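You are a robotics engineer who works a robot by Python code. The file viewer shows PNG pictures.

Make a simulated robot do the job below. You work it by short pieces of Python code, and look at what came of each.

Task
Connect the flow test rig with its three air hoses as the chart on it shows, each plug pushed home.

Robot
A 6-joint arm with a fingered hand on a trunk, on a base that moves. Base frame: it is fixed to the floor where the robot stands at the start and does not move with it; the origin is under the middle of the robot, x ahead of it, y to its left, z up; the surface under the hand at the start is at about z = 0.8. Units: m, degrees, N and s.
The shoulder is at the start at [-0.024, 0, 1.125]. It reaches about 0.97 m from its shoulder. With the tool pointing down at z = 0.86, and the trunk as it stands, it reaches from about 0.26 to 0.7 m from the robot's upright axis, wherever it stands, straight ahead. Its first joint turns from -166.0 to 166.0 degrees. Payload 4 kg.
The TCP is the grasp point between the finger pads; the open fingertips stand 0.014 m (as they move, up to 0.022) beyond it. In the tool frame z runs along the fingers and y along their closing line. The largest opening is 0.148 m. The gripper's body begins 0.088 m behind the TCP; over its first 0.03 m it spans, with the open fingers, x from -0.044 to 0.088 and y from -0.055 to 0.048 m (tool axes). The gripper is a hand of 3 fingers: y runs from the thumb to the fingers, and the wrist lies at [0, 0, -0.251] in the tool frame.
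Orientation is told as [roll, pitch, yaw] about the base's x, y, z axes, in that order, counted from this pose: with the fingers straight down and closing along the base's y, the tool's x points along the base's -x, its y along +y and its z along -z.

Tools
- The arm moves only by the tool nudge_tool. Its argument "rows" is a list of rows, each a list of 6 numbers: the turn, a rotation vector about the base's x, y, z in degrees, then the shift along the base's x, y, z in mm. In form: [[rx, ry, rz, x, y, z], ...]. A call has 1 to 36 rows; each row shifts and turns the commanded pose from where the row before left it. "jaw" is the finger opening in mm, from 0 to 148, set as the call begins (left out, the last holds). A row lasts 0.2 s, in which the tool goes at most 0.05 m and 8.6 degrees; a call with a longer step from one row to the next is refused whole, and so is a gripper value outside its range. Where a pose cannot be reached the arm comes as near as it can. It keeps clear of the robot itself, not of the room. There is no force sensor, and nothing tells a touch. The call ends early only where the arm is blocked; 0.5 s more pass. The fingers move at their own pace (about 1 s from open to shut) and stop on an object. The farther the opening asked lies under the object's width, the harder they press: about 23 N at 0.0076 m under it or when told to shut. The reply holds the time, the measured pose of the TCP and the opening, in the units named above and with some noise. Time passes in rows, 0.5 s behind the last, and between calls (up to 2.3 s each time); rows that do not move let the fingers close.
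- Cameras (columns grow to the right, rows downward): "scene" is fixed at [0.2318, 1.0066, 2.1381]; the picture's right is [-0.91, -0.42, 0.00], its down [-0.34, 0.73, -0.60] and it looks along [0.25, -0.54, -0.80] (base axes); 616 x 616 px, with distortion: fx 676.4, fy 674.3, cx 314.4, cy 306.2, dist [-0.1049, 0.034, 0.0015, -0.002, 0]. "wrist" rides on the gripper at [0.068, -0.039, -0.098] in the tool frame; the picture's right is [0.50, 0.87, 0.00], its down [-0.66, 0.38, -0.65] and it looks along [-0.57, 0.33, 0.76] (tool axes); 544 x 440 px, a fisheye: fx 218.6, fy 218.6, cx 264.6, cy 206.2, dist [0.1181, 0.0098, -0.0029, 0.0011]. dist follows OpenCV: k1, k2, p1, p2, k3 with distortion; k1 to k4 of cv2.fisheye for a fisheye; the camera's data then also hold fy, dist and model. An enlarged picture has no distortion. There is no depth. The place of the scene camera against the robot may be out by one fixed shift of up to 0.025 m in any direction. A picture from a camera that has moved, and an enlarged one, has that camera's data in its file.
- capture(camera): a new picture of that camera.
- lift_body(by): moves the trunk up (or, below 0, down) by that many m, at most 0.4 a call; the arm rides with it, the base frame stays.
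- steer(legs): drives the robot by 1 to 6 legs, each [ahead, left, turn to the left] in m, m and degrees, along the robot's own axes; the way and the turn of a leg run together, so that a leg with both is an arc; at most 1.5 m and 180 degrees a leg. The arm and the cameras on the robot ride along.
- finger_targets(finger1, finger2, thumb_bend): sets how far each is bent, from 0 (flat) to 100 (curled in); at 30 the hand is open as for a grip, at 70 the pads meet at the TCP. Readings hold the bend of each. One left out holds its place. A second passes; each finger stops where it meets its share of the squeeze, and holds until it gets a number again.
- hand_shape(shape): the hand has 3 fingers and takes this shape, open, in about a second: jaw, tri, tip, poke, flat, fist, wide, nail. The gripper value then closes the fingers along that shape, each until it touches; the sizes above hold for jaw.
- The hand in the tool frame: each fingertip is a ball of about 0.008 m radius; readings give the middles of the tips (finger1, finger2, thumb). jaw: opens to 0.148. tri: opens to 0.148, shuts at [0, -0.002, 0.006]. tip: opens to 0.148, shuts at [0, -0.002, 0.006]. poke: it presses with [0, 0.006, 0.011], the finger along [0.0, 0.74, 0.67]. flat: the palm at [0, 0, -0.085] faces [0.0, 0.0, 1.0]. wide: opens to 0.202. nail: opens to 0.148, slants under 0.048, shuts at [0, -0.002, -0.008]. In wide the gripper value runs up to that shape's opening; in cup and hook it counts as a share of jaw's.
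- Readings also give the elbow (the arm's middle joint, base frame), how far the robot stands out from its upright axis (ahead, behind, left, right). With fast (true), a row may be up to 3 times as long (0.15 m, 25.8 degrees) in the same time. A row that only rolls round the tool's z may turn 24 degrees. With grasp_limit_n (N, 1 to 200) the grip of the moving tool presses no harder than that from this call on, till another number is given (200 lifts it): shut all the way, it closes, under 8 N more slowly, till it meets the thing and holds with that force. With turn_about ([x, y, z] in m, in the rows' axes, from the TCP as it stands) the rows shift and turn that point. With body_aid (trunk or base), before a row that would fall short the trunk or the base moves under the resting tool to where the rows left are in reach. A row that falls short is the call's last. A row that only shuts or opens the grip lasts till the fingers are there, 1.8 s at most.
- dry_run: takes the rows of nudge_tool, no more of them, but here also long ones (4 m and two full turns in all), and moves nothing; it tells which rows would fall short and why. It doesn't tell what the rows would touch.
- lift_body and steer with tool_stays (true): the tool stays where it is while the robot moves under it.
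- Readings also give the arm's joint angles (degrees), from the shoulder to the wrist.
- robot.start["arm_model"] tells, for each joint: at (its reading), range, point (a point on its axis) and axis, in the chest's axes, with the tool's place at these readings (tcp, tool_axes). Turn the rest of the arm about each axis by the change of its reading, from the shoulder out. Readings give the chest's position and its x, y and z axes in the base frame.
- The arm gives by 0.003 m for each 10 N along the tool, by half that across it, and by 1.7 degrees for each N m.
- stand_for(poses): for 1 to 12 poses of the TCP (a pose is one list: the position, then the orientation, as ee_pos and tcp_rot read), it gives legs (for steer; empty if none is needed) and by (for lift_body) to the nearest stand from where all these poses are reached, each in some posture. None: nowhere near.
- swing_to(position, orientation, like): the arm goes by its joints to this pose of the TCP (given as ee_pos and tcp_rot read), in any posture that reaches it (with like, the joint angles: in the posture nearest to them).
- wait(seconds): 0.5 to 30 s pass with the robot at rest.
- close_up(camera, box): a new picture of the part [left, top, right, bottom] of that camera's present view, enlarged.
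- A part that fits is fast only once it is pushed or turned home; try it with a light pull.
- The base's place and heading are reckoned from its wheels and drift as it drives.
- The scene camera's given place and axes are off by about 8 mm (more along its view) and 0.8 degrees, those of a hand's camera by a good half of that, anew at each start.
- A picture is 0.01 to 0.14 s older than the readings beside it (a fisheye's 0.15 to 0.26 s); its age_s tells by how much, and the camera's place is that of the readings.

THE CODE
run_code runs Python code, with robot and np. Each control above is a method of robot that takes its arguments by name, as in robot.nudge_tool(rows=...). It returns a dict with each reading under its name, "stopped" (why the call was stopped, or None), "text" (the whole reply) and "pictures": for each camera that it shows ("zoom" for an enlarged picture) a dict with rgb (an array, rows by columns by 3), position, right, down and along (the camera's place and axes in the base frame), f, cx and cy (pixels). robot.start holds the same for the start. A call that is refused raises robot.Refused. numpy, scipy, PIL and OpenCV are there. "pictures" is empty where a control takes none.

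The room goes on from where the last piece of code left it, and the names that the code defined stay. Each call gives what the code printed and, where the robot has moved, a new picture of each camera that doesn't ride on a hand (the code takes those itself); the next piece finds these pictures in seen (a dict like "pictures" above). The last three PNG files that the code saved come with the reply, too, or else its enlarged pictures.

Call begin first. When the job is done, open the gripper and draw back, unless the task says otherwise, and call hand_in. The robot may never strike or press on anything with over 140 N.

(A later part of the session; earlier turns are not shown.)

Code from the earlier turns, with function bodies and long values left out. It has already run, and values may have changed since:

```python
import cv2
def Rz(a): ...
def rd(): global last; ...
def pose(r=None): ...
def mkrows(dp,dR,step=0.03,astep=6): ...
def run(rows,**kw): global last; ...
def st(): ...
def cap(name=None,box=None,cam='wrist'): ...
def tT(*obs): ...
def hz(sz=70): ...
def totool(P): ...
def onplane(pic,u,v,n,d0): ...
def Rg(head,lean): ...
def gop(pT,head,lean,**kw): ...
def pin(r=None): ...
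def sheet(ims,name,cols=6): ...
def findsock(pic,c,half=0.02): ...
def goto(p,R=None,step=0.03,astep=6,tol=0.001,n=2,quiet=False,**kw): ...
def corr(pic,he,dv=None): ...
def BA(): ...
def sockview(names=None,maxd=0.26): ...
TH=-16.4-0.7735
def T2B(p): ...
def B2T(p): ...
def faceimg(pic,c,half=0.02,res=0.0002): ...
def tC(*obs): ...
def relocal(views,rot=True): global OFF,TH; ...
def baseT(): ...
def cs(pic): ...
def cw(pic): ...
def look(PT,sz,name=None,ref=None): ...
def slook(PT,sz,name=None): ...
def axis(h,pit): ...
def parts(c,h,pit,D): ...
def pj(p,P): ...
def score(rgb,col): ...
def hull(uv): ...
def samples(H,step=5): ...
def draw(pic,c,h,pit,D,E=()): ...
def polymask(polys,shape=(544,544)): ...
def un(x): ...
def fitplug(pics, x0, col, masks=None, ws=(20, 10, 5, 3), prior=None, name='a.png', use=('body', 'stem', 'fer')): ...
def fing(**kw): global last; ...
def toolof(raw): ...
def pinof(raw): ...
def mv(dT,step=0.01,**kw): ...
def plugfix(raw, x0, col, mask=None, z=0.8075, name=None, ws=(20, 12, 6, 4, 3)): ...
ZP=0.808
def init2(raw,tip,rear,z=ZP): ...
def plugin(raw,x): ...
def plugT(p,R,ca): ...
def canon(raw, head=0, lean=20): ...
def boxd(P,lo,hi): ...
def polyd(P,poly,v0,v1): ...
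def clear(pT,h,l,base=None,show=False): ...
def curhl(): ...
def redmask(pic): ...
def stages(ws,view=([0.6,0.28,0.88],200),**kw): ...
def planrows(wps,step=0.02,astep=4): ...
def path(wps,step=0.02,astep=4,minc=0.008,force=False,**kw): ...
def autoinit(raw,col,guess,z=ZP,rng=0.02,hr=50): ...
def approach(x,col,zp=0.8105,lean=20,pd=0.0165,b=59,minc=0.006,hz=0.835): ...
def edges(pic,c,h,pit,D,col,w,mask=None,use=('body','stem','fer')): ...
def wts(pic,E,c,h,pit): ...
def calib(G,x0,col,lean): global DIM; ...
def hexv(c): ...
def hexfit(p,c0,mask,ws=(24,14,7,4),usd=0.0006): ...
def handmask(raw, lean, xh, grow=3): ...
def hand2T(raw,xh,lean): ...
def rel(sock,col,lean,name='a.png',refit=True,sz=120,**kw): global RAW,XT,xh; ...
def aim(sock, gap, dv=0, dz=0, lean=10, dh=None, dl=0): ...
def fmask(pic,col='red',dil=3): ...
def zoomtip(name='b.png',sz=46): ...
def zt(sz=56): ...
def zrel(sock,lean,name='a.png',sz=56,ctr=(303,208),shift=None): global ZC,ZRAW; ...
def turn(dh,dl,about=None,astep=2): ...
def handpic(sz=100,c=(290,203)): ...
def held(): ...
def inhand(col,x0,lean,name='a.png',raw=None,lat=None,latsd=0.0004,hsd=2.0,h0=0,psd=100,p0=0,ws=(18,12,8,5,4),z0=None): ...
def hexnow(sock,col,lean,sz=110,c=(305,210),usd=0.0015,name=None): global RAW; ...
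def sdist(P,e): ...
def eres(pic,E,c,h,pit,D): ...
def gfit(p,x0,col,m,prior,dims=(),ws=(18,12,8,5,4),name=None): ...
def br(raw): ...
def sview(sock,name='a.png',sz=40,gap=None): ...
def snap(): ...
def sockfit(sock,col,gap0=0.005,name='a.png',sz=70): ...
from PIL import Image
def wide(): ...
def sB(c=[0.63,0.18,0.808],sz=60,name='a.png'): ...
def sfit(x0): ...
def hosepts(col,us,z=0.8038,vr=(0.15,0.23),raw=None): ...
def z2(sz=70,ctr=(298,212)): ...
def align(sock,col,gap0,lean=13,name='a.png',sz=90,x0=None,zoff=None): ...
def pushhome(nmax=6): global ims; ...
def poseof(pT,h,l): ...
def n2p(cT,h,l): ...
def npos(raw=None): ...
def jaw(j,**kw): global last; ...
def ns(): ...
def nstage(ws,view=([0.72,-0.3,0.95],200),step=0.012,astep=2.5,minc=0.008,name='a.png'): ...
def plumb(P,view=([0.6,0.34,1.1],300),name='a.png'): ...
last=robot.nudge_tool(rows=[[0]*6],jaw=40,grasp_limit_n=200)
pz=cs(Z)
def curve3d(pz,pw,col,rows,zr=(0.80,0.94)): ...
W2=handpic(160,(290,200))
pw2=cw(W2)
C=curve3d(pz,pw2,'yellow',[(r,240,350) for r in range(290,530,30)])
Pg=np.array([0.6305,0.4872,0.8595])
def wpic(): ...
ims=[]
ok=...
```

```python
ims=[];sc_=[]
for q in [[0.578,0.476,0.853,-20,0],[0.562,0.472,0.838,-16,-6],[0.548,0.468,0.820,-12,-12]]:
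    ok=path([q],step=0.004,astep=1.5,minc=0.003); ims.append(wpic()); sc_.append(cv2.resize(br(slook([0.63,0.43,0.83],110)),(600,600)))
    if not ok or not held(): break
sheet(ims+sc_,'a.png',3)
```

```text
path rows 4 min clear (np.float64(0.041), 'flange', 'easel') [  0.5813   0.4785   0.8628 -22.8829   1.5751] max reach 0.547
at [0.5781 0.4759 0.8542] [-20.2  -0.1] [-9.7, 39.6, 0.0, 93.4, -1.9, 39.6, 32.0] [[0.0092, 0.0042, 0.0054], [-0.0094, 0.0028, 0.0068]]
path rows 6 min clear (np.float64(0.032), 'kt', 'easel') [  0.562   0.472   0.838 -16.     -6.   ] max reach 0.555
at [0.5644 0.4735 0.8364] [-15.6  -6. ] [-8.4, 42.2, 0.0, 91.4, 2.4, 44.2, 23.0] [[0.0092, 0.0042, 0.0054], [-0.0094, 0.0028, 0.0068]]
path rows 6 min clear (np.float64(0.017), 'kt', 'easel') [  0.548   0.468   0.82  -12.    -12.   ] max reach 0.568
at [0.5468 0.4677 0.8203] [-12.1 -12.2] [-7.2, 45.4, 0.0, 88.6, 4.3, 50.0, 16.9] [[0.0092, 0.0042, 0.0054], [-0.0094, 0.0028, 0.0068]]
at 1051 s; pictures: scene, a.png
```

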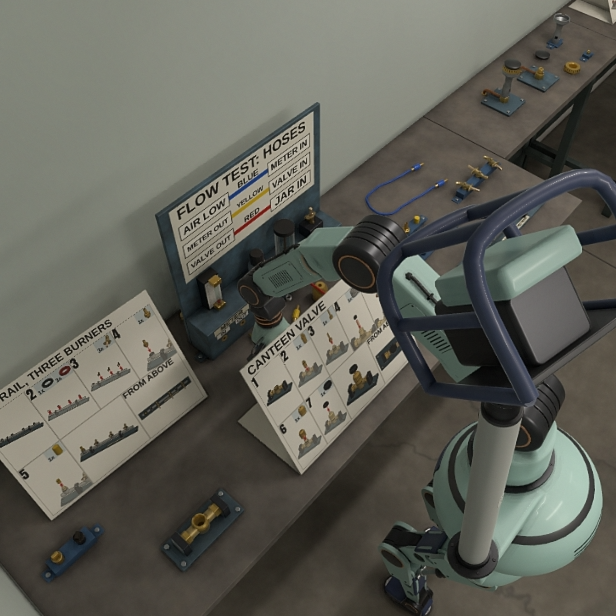

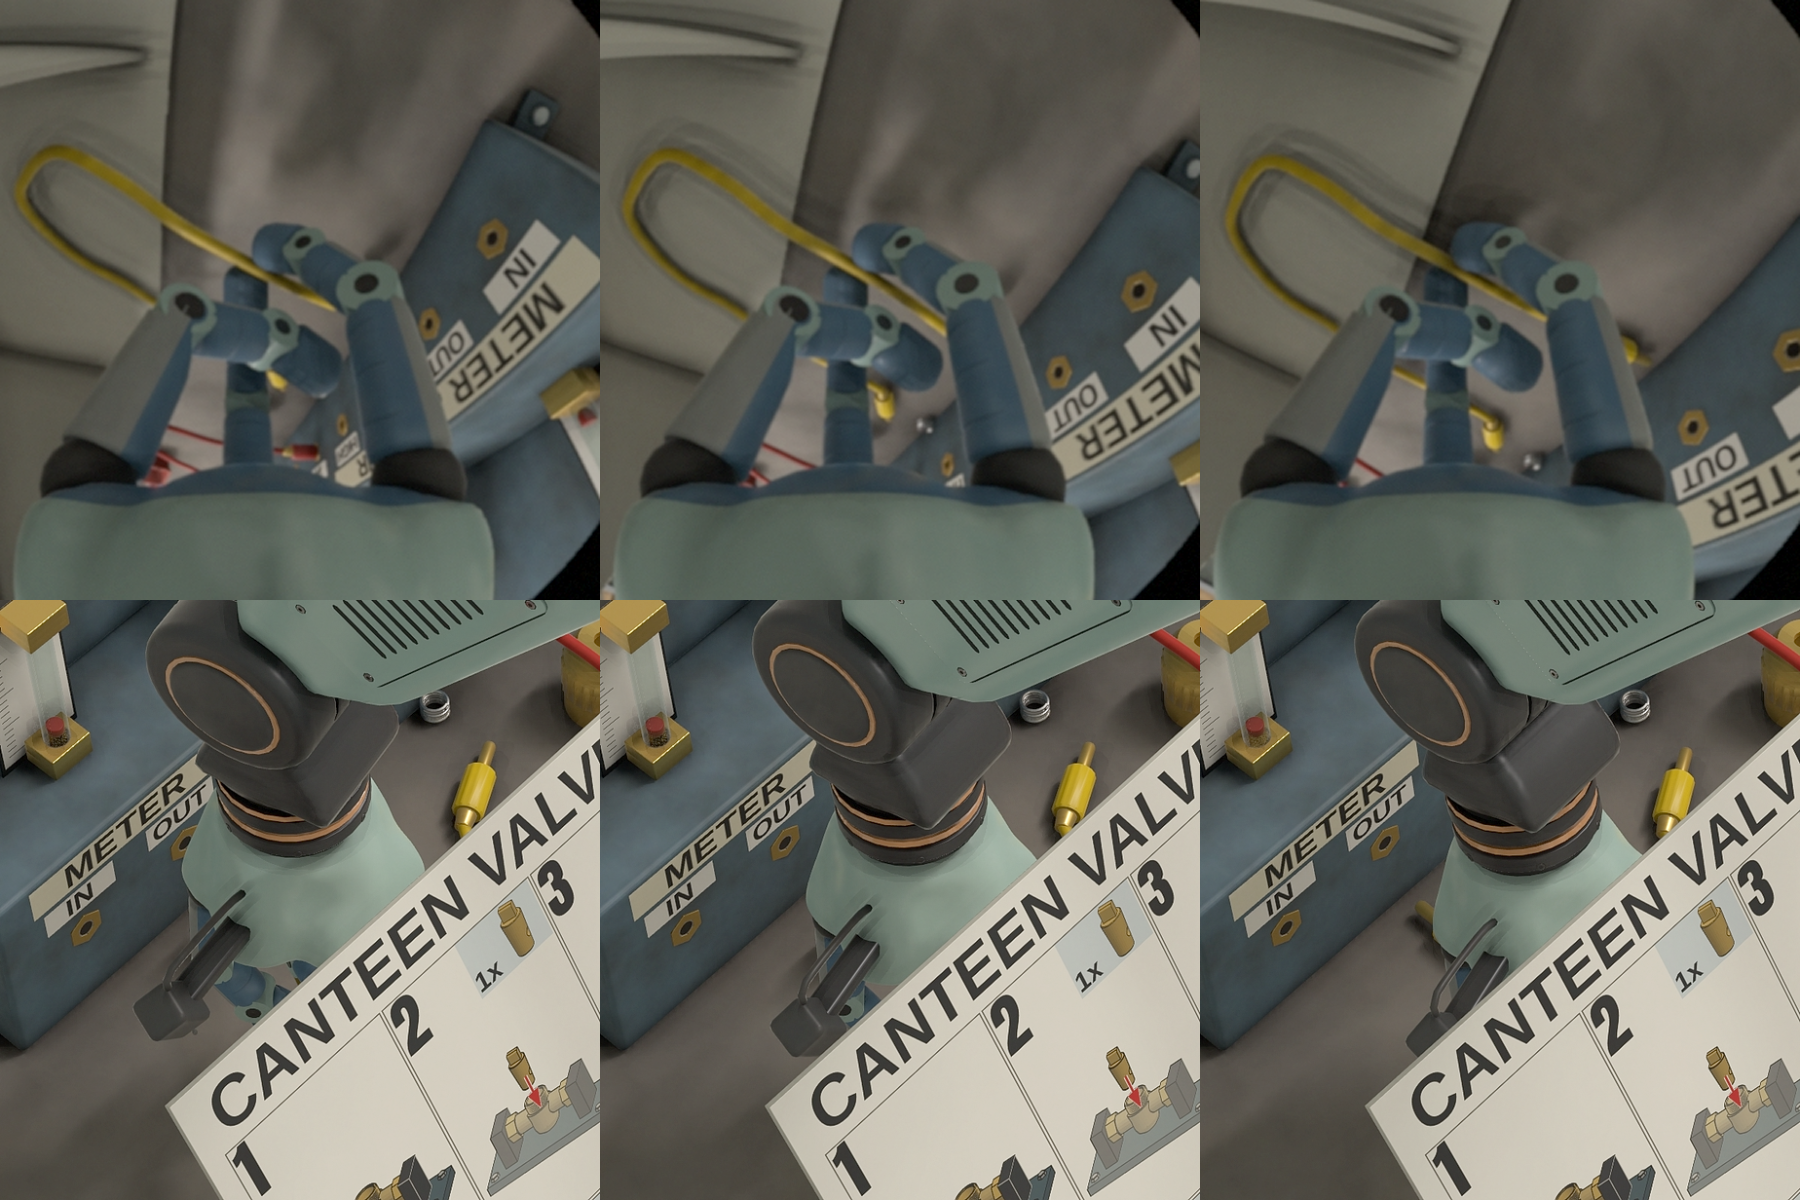

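```python
path([[0.549,0.467,0.814,-12,-12]],step=0.003,minc=0.003)
fing(finger1=66,finger2=66); fing(finger1=61,finger2=61)
ok=path([[0.555,0.465,0.84,-10,-9],[0.60,0.43,0.87,-5,4]],step=0.012,minc=0.004)
fing(finger1=57,finger2=57)
raw=look([0.645,0.45,0.808],120)
x0=autoinit(raw,'yellow',np.array([0.657,0.45,0.808,-5,0]),rng=0.02); xY1=plugfix(raw,x0,'yellow',fmask(raw,'yellow'),ZP,name='a.png')
w=cap(); Image.fromarray(br(w)).resize((1088,880)).save('w.png')
```

```text
path rows 3 min clear (np.float64(0.016), 'kt', 'easel') [  0.5476   0.4674   0.8182 -12.0959 -12.1333] max reach 0.569
at [0.5511 0.4662 0.8142] [-12.  -12.3] [-7.1, 46.3, 0.0, 88.0, 4.3, 49.7, 16.8] [[0.0092, 0.0042, 0.0054], [-0.0094, 0.0028, 0.0068]]
fing [66.0, 66.0, 100.0] [[0.013, 0.0082, 0.0055], [-0.0135, 0.0067, 0.0058]] None
fing [61.0, 61.0, 100.0] [[0.0203, 0.0135, 0.0064], [-0.021, 0.0115, 0.0055]] None
path rows 9 min clear (np.float64(0.022), 'kt', 'easel') [  0.5524   0.4658   0.8228 -11.3626 -11.2   ] max reach 0.568
at [0.5996 0.4288 0.8689] [-4.9  4.5] [-4.9, 37.1, 0.0, 95.2, -2.5, 35.7, 12.5] [[0.0203, 0.0135, 0.0064], [-0.021, 0.0115, 0.0055]]
fing [56.0, 56.0, 100.0] [[0.0292, 0.0175, 0.0064], [-0.0293, 0.0175, 0.0056]] None
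plug [0.6471 0.4502 0.808 ] 5.015727050857537 n 9 med 0.7305842925779018 mean 0.27495546873635807
at 1058 s; pictures: scene, a.png, w.png
```

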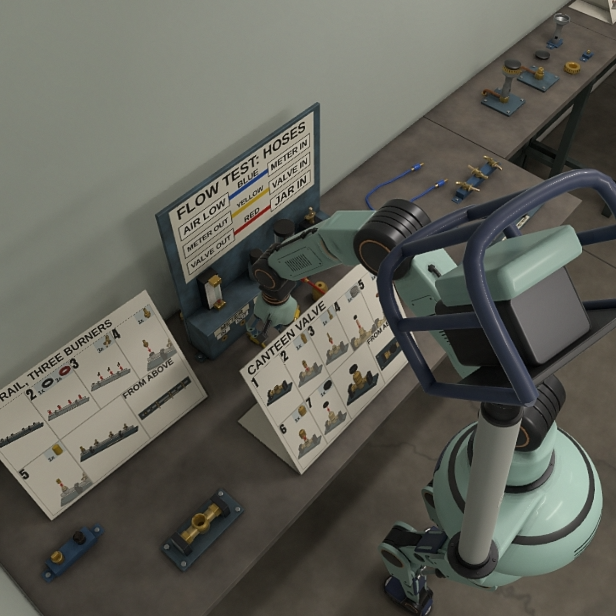

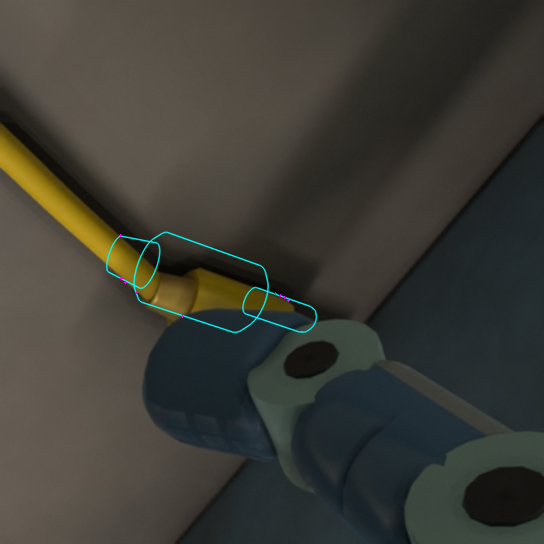

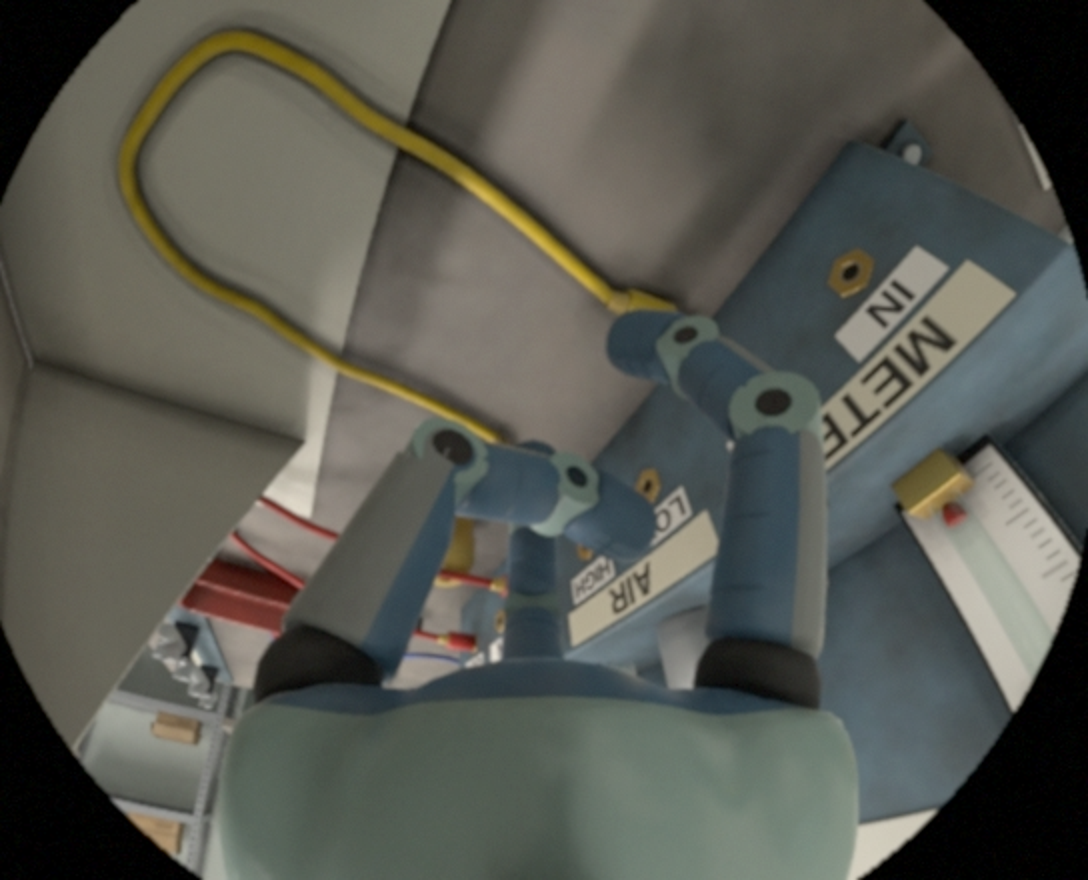

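```python
def fitnear(x,col,name='a.png',auto=False,rng=0.012,hr=24):
    G=look(x[:3]-0.010*axis(x[3],0),95)
    x0=autoinit(G,col,x,rng=rng,hr=hr) if auto else x
    return plugfix(G,x0,col,fmask(G,col),ZP,name=name),G
def over(x,col,pd=0.018,lean=13,minc=0.003,b=60):
    fing(finger1=b,finger2=b)
    pt=x[:3]-pd*axis(x[3],0); c=clear([pt[0],pt[1],0.811],x[3],lean,show=True)
    if not path([[pt[0],pt[1],0.85,x[3],lean],[pt[0],pt[1],0.824,x[3],lean]],step=0.01,minc=minc): return None
    return fitnear(x,col,auto=True)[0]
xY1=over(np.array([0.657,0.450,0.808,8,0]),'yellow')
```

```text
fing [60.0, 60.0, 100.0] [[0.0232, 0.0126, 0.0064], [-0.0234, 0.0131, 0.0058]] None
reach 0.548 [(np.float64(0.018), 'k2', 'block'), (np.float64(0.022), 'fore', 'easel'), (np.float64(0.022), 'tt', 'block')]
path rows 8 min clear (np.float64(0.018), 'k2', 'block') [ 0.6392  0.4475  0.85    8.     13.    ] max reach 0.547
at [0.6381 0.4501 0.8252] [ 8.  12.8] [-5.7, 43.2, 0.0, 93.6, -0.8, 22.7, -0.8] [[0.0232, 0.0126, 0.0064], [-0.0234, 0.0131, 0.0058]]
plug [0.6576 0.4488 0.808 ] 4.5865991538855555 n 108 med 0.3184255142404453 mean -0.348189705734961
at 1062 s; pictures: scene, a.png
```

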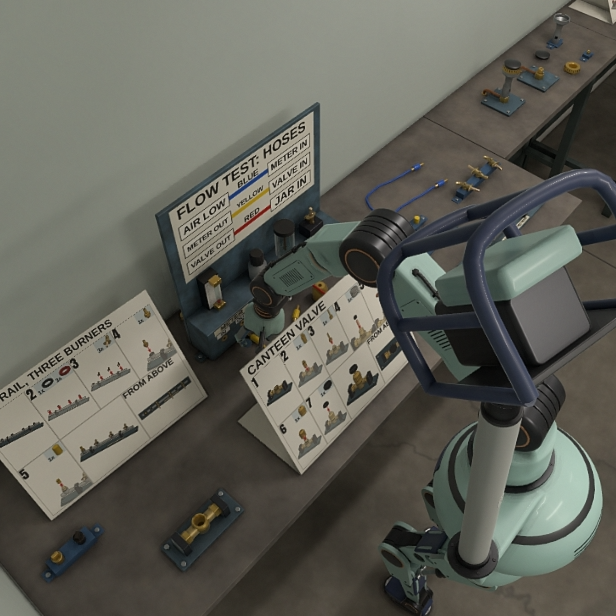

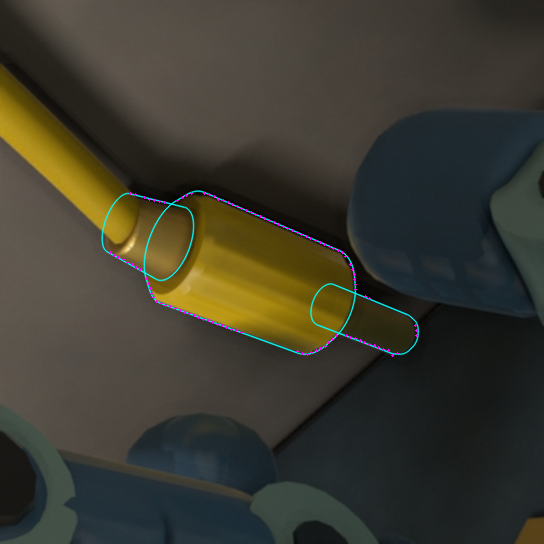

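```python
def grab(x,col,pd=0.018,zp=0.8111,tgt=68,back=0.005):
    global ims
    fing(finger1=61,finger2=61)
    if abs(x[3]-curhl()[0])>0.7: turn(x[3]-curhl()[0],0)
    for z in (0.8145,zp):
        x,G=fitnear(x,col,None)
        d=x[:3]-pd*axis(x[3],0)-pinof(G); d[2]=z-0.5*(pinof(G)[2]+pin()[2]); print(d)
        if np.linalg.norm(d[:2])>0.007: print('BIG'); return None
        mv(d,0.004)
    x,G=fitnear(x,col,None); xf=gfit(cw(G),x,col,fmask(G,col),lambda x:[x[4]/0.5],ws=(8,5,4))[0]
    print('res',x[:3]-pd*axis(x[3],0)-pinof(G),'free',xf[:3]-pd*axis(xf[3],0)-pinof(G))
    ims=[]; snap(); return x
def closelift(h,tgt=68,back=0.005):
    fing(finger1=64.5,finger2=64.5); fing(finger1=tgt,finger2=tgt); rd(); snap()
    mv([-0.4*back,0,0.006],0.003); snap()
    mv([-0.6*back,0,0.014],0.004); snap()
    sheet(ims,'a.png',2)
xY1=grab(xY1,'yellow',zp=0.8108)
if xY1 is not None: closelift(xY1[3],back=0.002)
```

```text
fing [61.0, 61.0, 100.0] [[0.0212, 0.0118, 0.0056], [-0.0219, 0.0123, 0.0057]] None
plug [0.659 0.447 0.808] 4.645446335066166 n 107 med 0.3754541506360738 mean -0.25478986470538356
[ 0.0016 -0.0039 -0.0111]
plug [0.6572 0.4466 0.808 ] 4.0072411492629465 n 105 med 0.6195518376392499 mean -0.008579075210869534
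[ 0.0003  0.0004 -0.0038]
plug [0.6568 0.4478 0.808 ] 4.076688928079018 n 115 med 0.7075993654712533 mean 0.10433430533703963
res [ 0.0004  0.0001 -0.0023] free [ 0.0014 -0.0006 -0.0035]
[0.6398 0.4468 0.8113] [ 4.8 12.9] [[0.0212, 0.0118, 0.0056], [-0.0219, 0.0123, 0.0057]]
fing [64.0, 64.0, 100.0] [[0.0152, 0.008, 0.007], [-0.0175, 0.0087, 0.0057]] None
fing [66.0, 67.0, 100.0] [[0.0128, 0.0061, 0.0077], [-0.0121, 0.0059, 0.0078]] None
[0.6401 0.4461 0.8113] [ 4.8 13. ] [[0.0117, 0.0056, 0.0076], [-0.0121, 0.0059, 0.0078]]
[0.6386 0.4463 0.8166] [ 4.8 12.9] [[0.0117, 0.0056, 0.0076], [-0.0117, 0.0046, 0.0074]]
[0.6369 0.445  0.8309] [ 4.8 12.9] [[0.0117, 0.0056, 0.0076], [-0.0117, 0.0046, 0.0074]]
at 1072 s; pictures: scene, a.png
```

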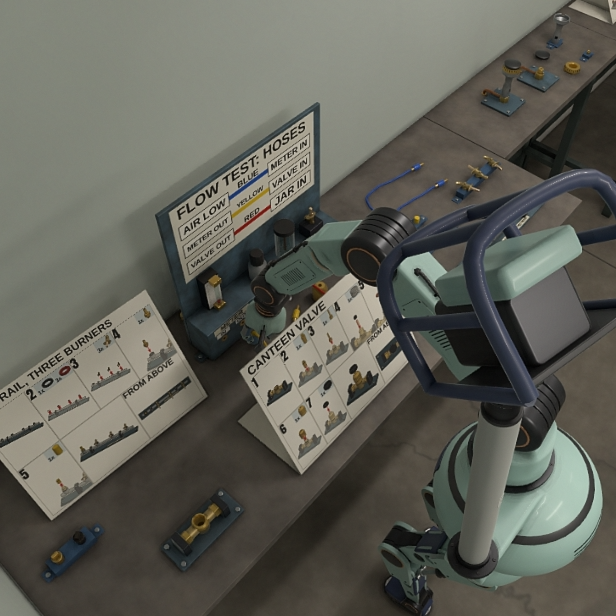

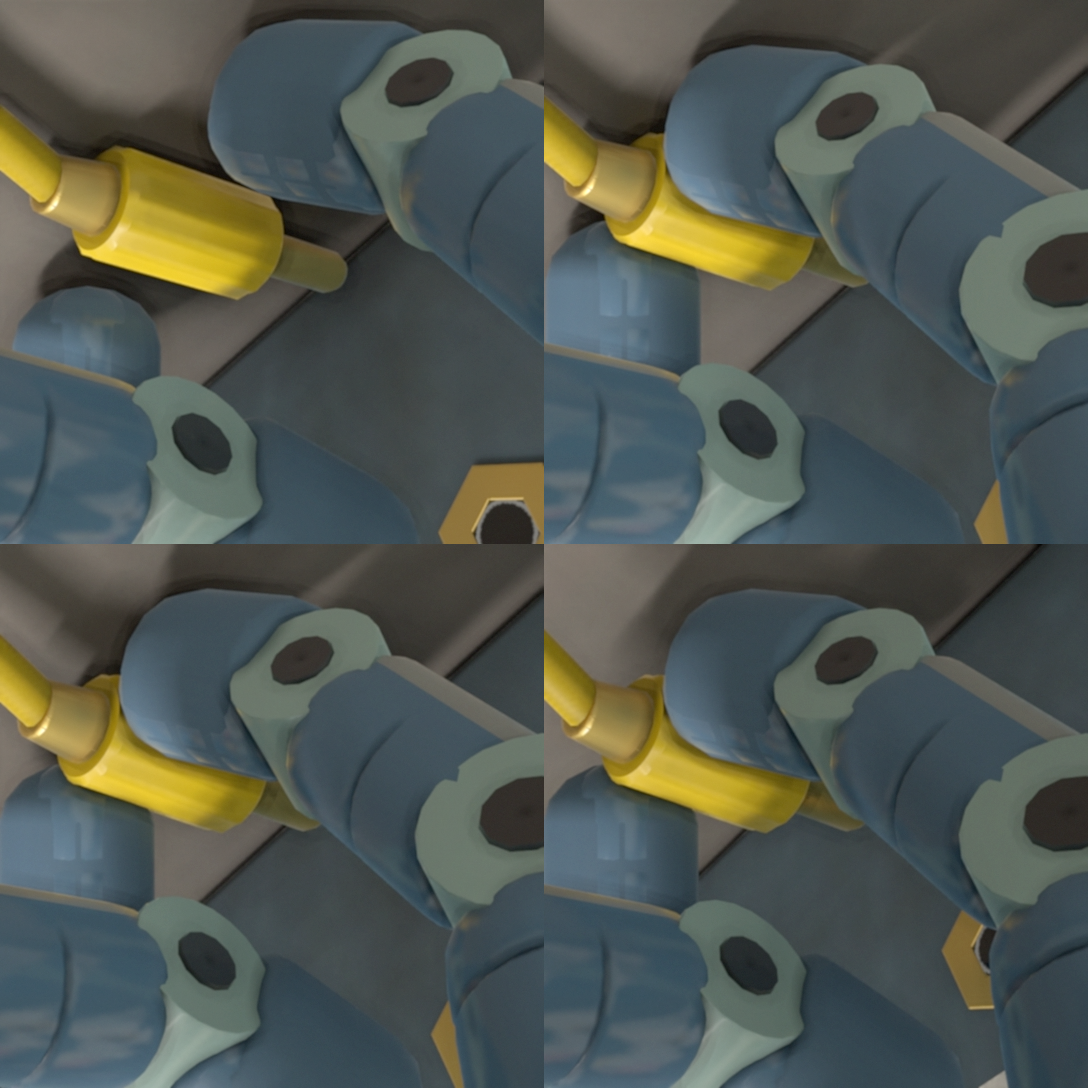

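```python
xh,raw=inhand('yellow',np.array([0.0165,0.0,-0.003,0,0]),13,hsd=3,latsd=0.0007,psd=3,z0=-0.003,name='b.png')
a=aim('MO',0.005,0,0.0,lean=13); print(a)
if held():
    path([[a[0]-0.003,a[1],0.842,a[3],13],a],step=0.005,astep=2,minc=0.003)
    xh,raw=inhand('yellow',xh,13,hsd=3,latsd=0.0007,psd=3,z0=-0.003,name='b.png')
    d,d2,im=zrel('MO',13,sz=70,ctr=(298,207))
```

```text
inhand c [16.  -0.5 -3.6] h,p [-2.3  0.3] tip [32.1 -1.1 -3.5] {'body': 12, 'stem': 12, 'fer': 7} pri [ 0.5 -0.8  0.1 -0.7]
[ 0.6422  0.4511  0.8539  2.3412 13.    ]
path rows 6 min clear (np.float64(0.018), 'tt', 'block') [ 0.6422  0.4511  0.8539  2.3412 13.    ] max reach 0.549
at [0.6427 0.4532 0.8515] [ 2.1 13.2] [-6.8, 40.6, 0.0, 93.2, -5.3, 25.7, 9.9] [[0.0117, 0.0056, 0.0076], [-0.0117, 0.0046, 0.0074]]
inhand c [15.9 -0.5 -3.6] h,p [-2.5  0.3] tip [32.  -1.2 -3.6] {'body': 15, 'stem': 10, 'fer': 8} pri [ 0.5 -0.8  0.1 -0.7]
hole-tip [ 4.8 -1.   0.8] if touching [2.1 5. ] px tip [364. 277.] hole [394. 301.] nE 40 hex-model [-0.1  0.1 -0.7] J [[7.0, 6.8, 3.4], [2.4, -6.3, 7.5]]
at 1074 s; pictures: scene, b.png, a.png
```

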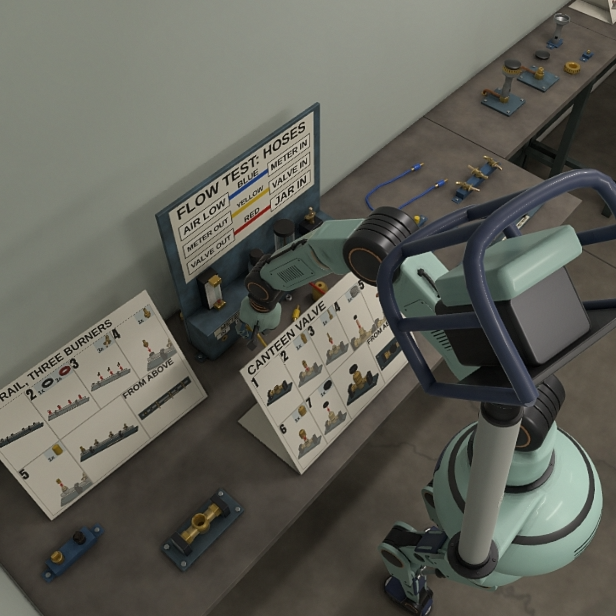

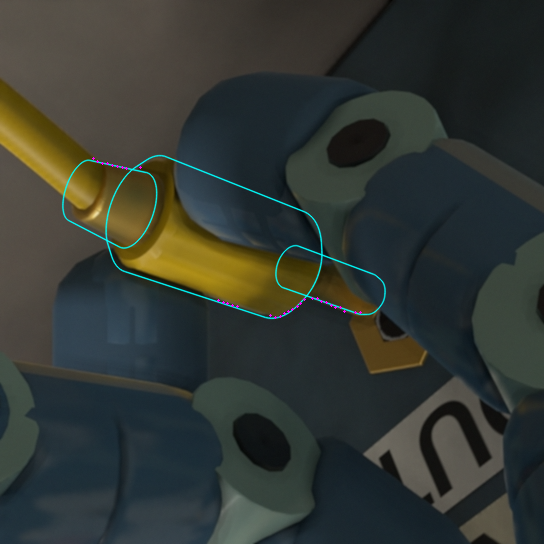

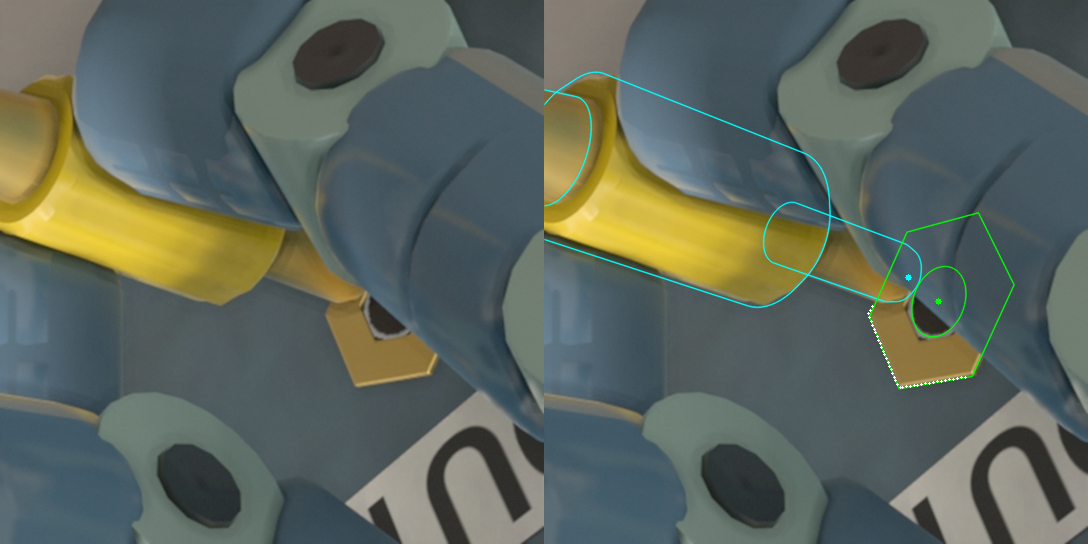

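```python
ims=[]
def zs(sock,lean=13):
    d,d2,im=zrel(sock,lean,None,sz=70,ctr=(298,207)); ims.append(im[:,:544]); print('   ',pin(),last['fingertips'][:2]); return d,d2
mv([0.003,-0.001,0.0008],0.002); d,d2=zs('MO')
mv([0.002,np.clip(d[1],-.001,.001),np.clip(d[2],-.001,.001)],0.002); d,d2=zs('MO')
mv([0.002,0,0],0.002); d,d2=zs('MO')
sheet(ims,'a.png',3)
```

```text
hole-tip [ 1.9 -0.  -1.3] if touching [1.2 0.4] px tip [364. 277.] hole [373. 272.] nE 34 hex-model [-0.  -0.7 -0.6] J [[7.1, 6.7, 3.3], [2.5, -6.4, 7.4]]
    [0.6451 0.4529 0.855 ] [[0.0117, 0.0056, 0.0076], [-0.0117, 0.0046, 0.0074]]
hole-tip [-0.1  0.9  0.6] if touching [0.8 0.5] px tip [364. 277.] hole [371. 276.] nE 38 hex-model [-0.  -0.3 -0.5] J [[7.3, 6.8, 3.4], [2.5, -6.5, 7.6]]
    [0.648  0.4509 0.8532] [[0.0121, 0.0055, 0.0069], [-0.0117, 0.0046, 0.0074]]
hole-tip [-2.   0.8  0.9] if touching [-0.5 -0.9] px tip [364. 277.] hole [357. 273.] nE 41 hex-model [-0.   0.4  0.3] J [[7.4, 6.8, 3.4], [2.6, -6.6, 7.6]]
    [0.6485 0.4517 0.8531] [[0.0127, 0.0036, 0.0077], [-0.0113, 0.0026, 0.0063]]
at 1078 s; pictures: scene, a.png
```

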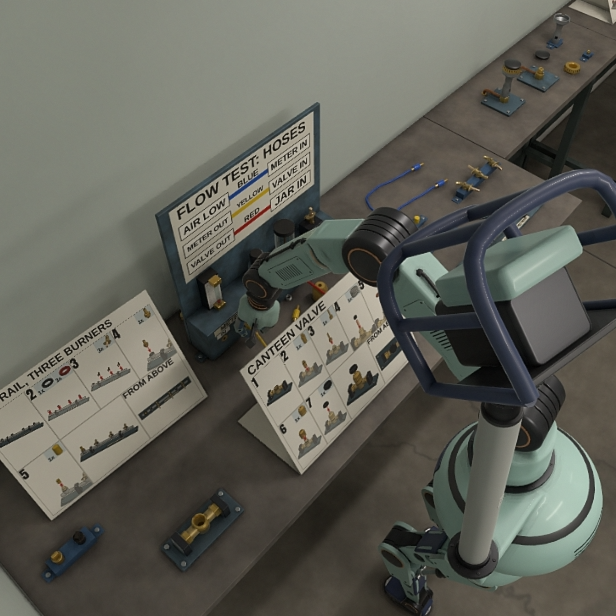

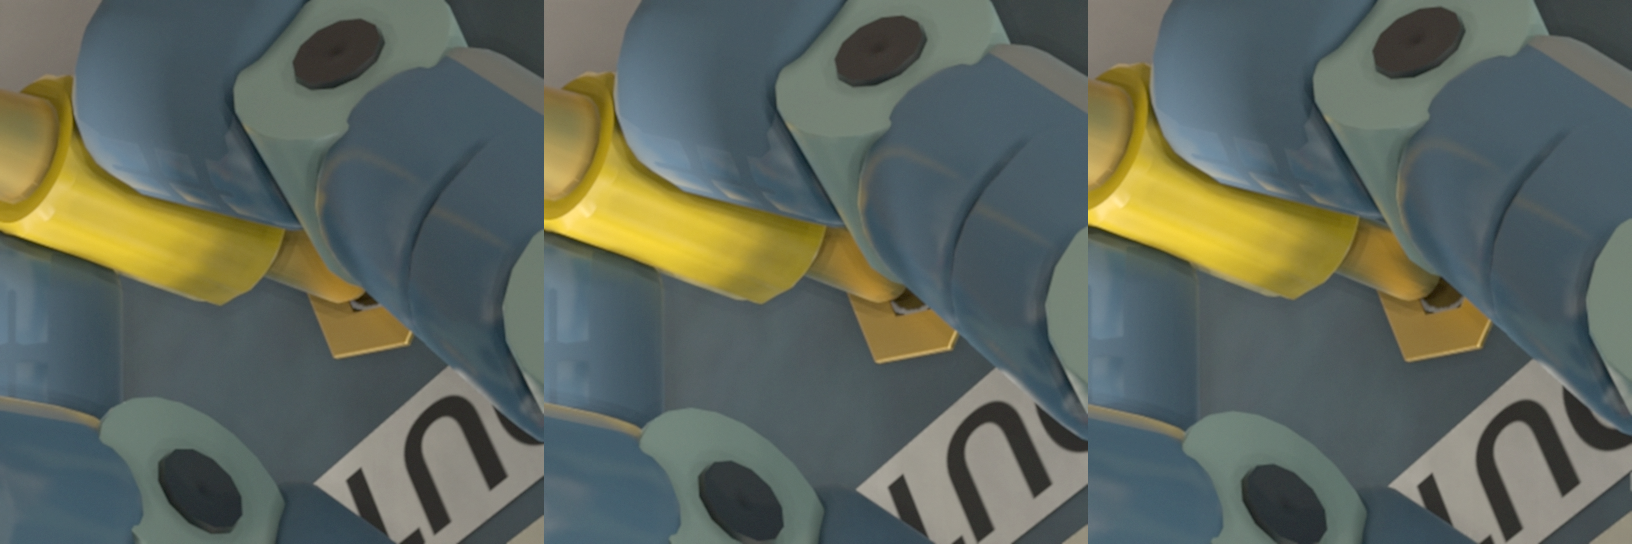

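```python
ims=[]
mv([-0.0015,0.0,0],0.002)
mv([0,0.0008,0.0016],0.002); d,d2=zs('MO')
mv([0.002,0,0],0.002); d,d2=zs('MO')
mv([0.002,0,0],0.002); d,d2=zs('MO')
sheet(ims,'a.png',3)
```

```text
hole-tip [-0.9 -0.2 -1.5] if touching [-0.8 -2.3] px tip [364. 277.] hole [351. 265.] nE 42 hex-model [-0.1 -0.9  0.6] J [[7.3, 6.7, 3.3], [2.5, -6.5, 7.5]]
    [0.6482 0.4517 0.8555] [[0.0135, 0.0048, 0.0073], [-0.0113, 0.0026, 0.0063]]
hole-tip [-3.  -0.1 -0.5] if touching [-2.1 -3.2] px tip [364. 277.] hole [339. 266.] nE 44 hex-model [-0.   0.9  2.3] J [[7.4, 6.7, 3.2], [2.6, -6.5, 7.6]]
    [0.6504 0.4535 0.8551] [[0.0128, 0.0039, 0.0076], [-0.0113, 0.0026, 0.0063]]
hole-tip [-3.4 -0.6 -0.1] if touching [-2.9 -3.2] px tip [364. 277.] hole [334. 271.] nE 46 hex-model [-0.2 -0.1  0.3] J [[7.4, 6.7, 3.2], [2.6, -6.5, 7.6]]
    [0.6513 0.4516 0.8544] [[0.0128, 0.0039, 0.0076], [-0.0105, 0.0019, 0.005]]
at 1082 s; pictures: scene, a.png
```

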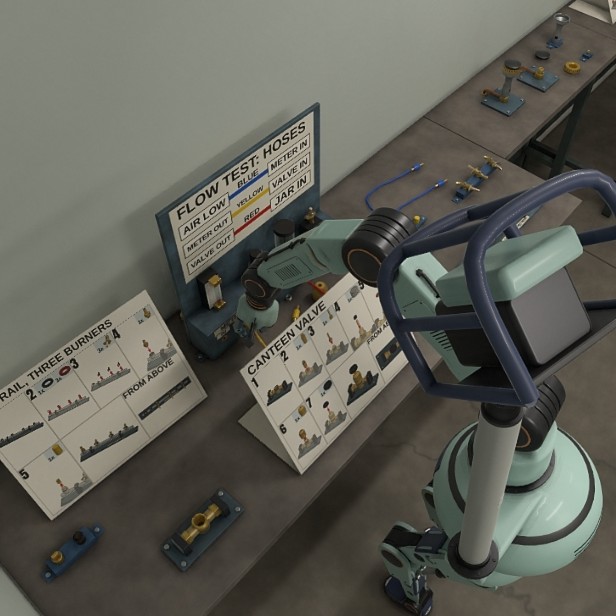

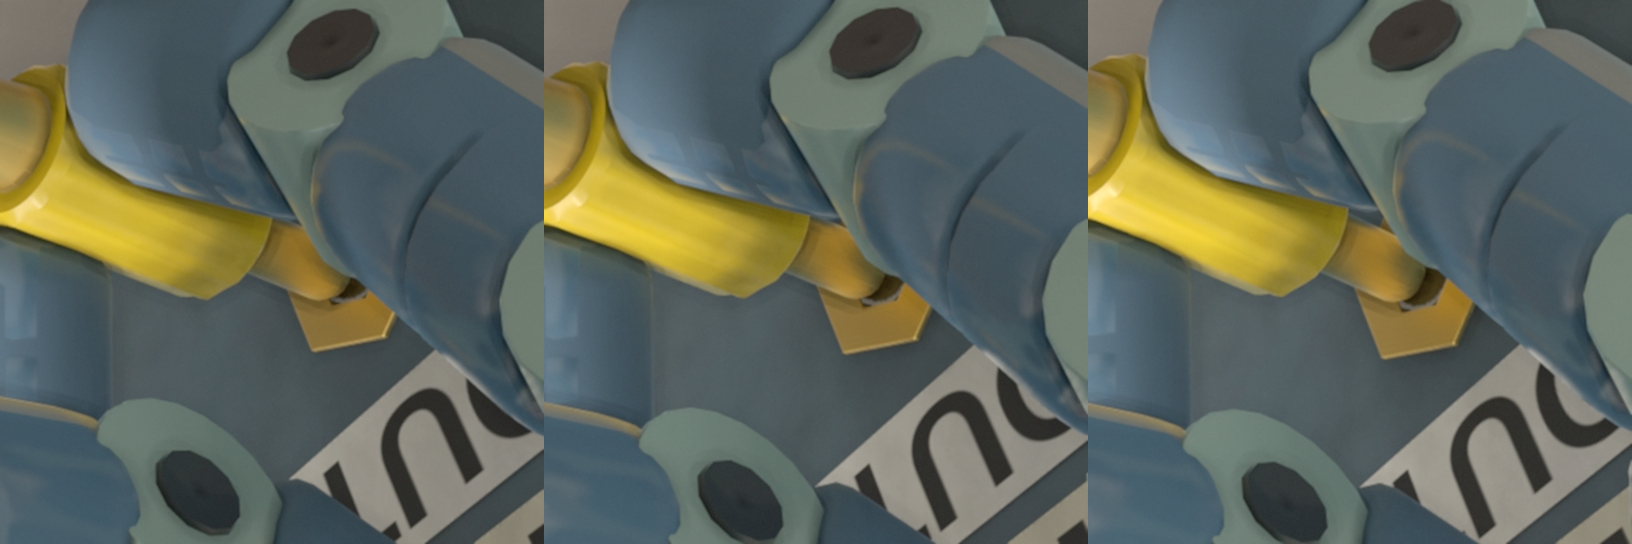

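```python
ims=[]
mv([-0.006,0.0,0],0.002)
xh,raw=inhand('yellow',xh,13,hsd=8,latsd=0.0007,psd=4,z0=-0.003,name='b.png')
d,d2,im=zrel('MO',13,'a.png',sz=70,ctr=(298,207)); print(pin(),last['fingertips'][:2])
```

```text
inhand c [15.4 -2.5 -4.9] h,p [-10.8  -2.4] tip [31.2 -5.6 -5.6] {'body': 12, 'stem': 14, 'fer': 11} pri [ 0.7 -1.3 -0.6 -1. ]
hole-tip [0.5 5.  2.7] if touching [5.4 3.1] px tip [324. 288.] hole [369. 278.] nE 35 hex-model [-0.   1.   0.4] J [[7.3, 6.8, 3.4], [2.5, -6.5, 7.6]]
[0.6464 0.4516 0.8538] [[0.0128, 0.0054, 0.0069], [-0.0105, 0.0019, 0.005]]
at 1083 s; pictures: scene, b.png, a.png
```

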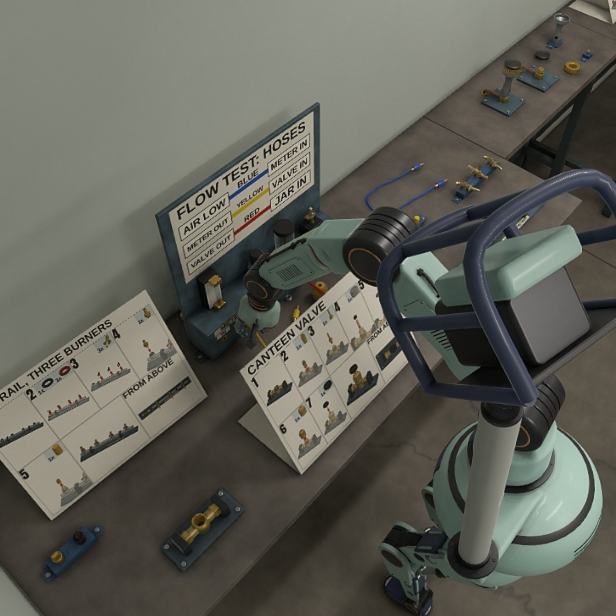

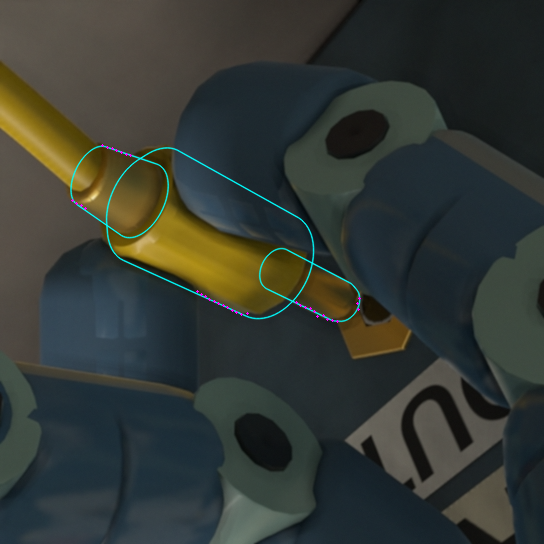

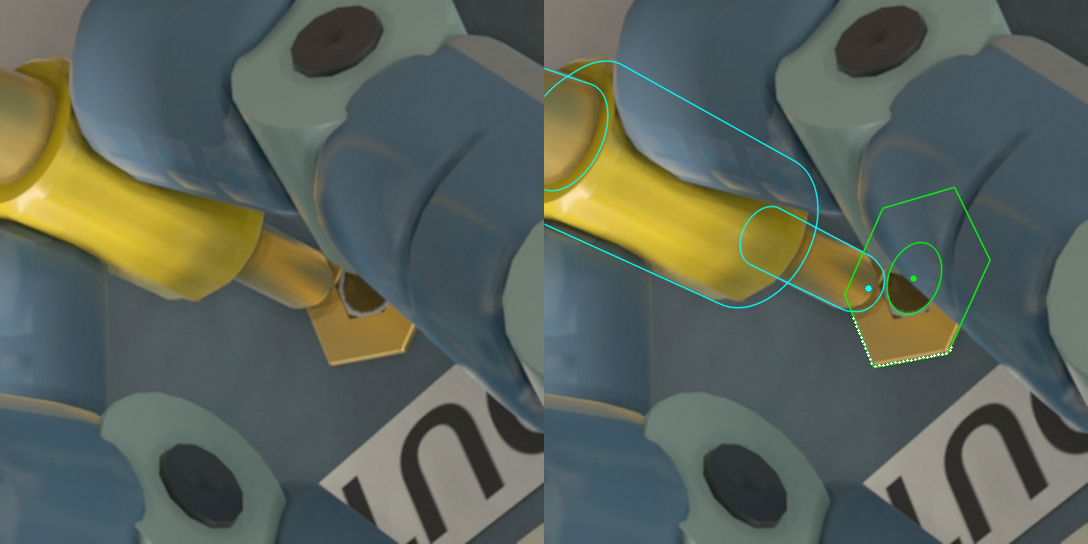

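```python
ims=[]
mv([-0.001,0,0],0.002)
turn(6,0); mv([0,0.0009,0.0016],0.002)
xh,raw=inhand('yellow',xh,13,hsd=8,latsd=0.0007,psd=4,z0=-0.003,name=None)
d,d2,im=zrel('MO',13,'a.png',sz=70,ctr=(298,207)); print(pin(),last['fingertips'][:2])
```

```text
inhand c [15.6 -3.1 -5.8] h,p [-13.3  -2.5] tip [31.3 -6.8 -6.5] {'body': 10, 'stem': 14, 'fer': 12} pri [ 1.8 -1.7 -0.6 -2. ]
hole-tip [2.2 1.2 0.7] if touching [2.4 2.6] px tip [314. 289.] hole [338. 294.] nE 46 hex-model [-0.2 -0.9 -0.2] J [[6.4, 7.2, 3.1], [3.1, -5.9, 7.4]]
[0.6447 0.4527 0.856 ] [[0.0114, 0.0054, 0.0073], [-0.0104, 0.003, 0.0054]]
at 1087 s; pictures: scene, a.png
```

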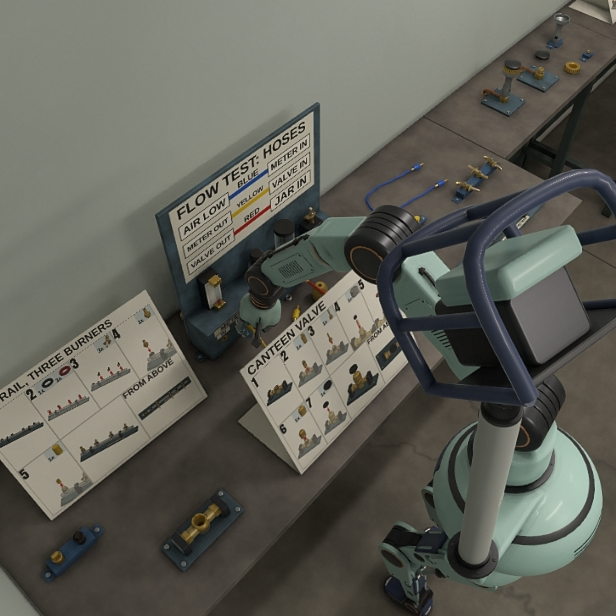

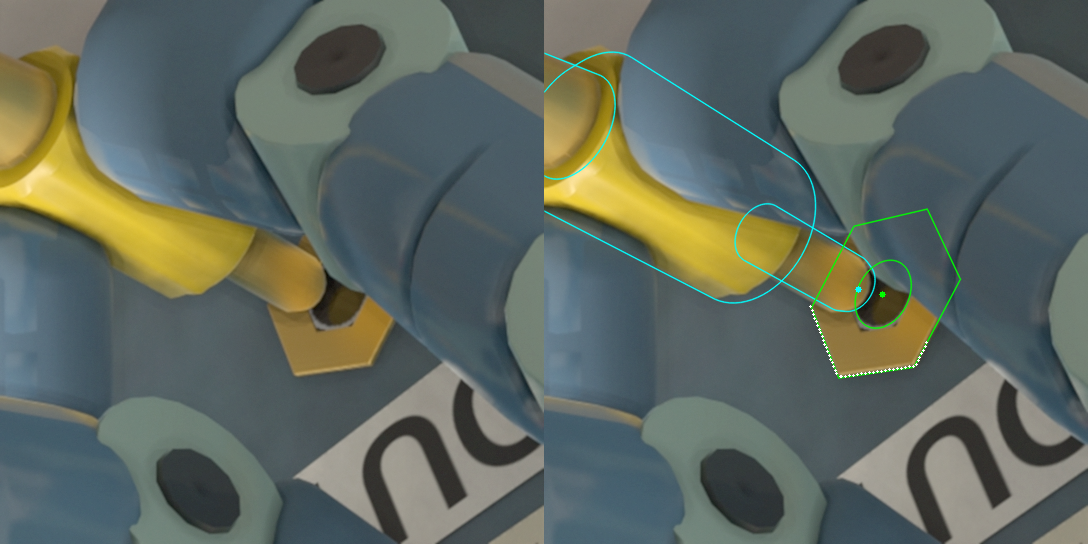

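```python
ims=[]
run(mkrows(Rz(TH)@np.array([0.001,0.0014,0.0007]),np.eye(3),0.002)+mkrows(Rz(TH)@np.array([0.002,0,0]),np.eye(3),0.001)); ims.append(z2(70,(298,207))); print(pin(),last['fingertips'][:2])
run(mkrows(Rz(TH)@np.array([0.0025,0,0]),np.eye(3),0.001)); ims.append(z2(70,(298,207))); print(pin(),last['fingertips'][:2])
sheet(ims,'a.png',2)
```

```text
[0.6491 0.4534 0.8569] [[0.0114, 0.0054, 0.0073], [-0.0104, 0.003, 0.0054]]
[0.6499 0.4542 0.8568] [[0.0114, 0.0054, 0.0073], [-0.0104, 0.003, 0.0054]]
at 1088 s; pictures: scene, a.png
```

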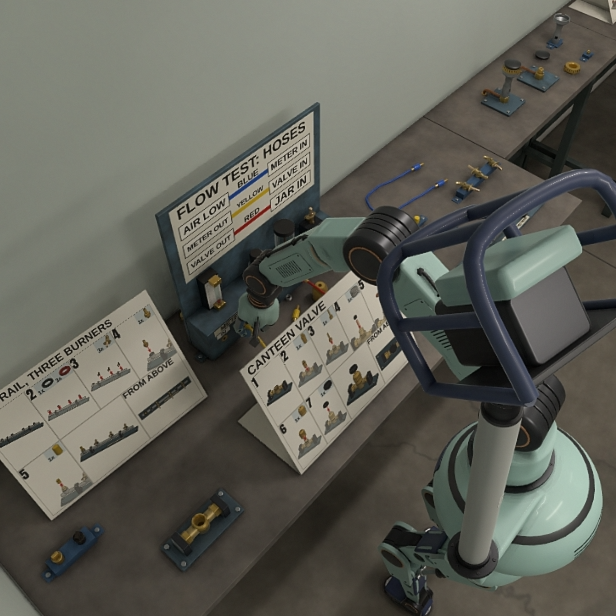

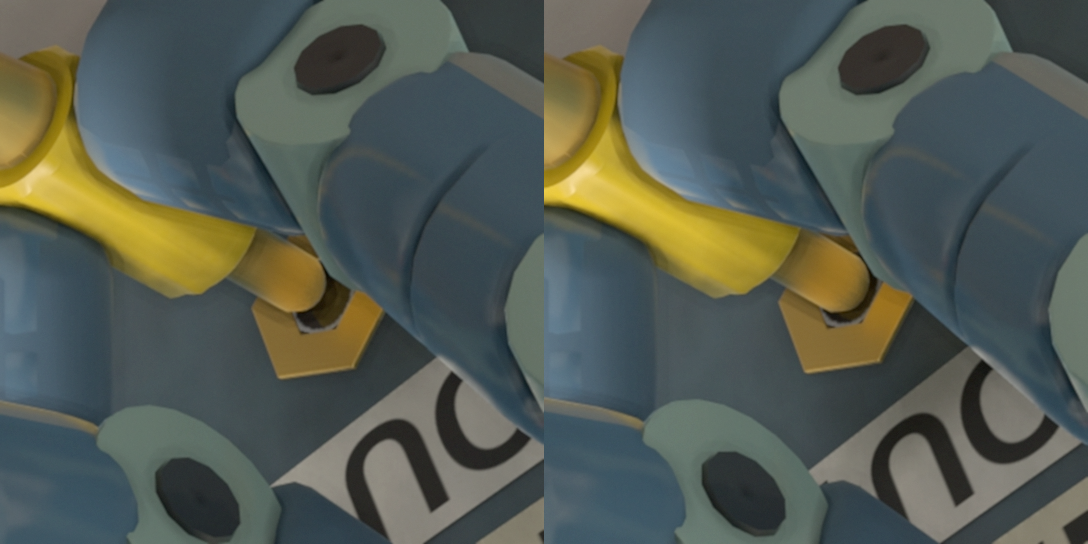

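```python
ims=[]
mv([0.002,-0.0004,-0.0003],0.001); ims.append(z2(70,(298,207))); print(pin(),last['fingertips'][:2])
mv([0.002,-0.0004,-0.0003],0.001); ims.append(z2(70,(298,207))); print(pin(),last['fingertips'][:2])
sheet(ims,'b.png',2)
x,c,im=align('MO','yellow',0.012)
```

```text
[0.6516 0.455  0.8571] [[0.0114, 0.0054, 0.0073], [-0.0102, 0.0023, 0.0053]]
[0.6544 0.4537 0.8565] [[0.0129, 0.0051, 0.0074], [-0.0102, 0.0023, 0.0053]]
MO gap 10.9 h,p [-5.8 -1.8] {'body': 14, 'stem': 0, 'fer': 17} [ 0.8 -0.8 -0.5 -0.1] hex [-0.1  0.9  1. ] 44 mid-hole [-27.3   3.5   5.3]
at 1091 s; pictures: scene, b.png, a.png
```

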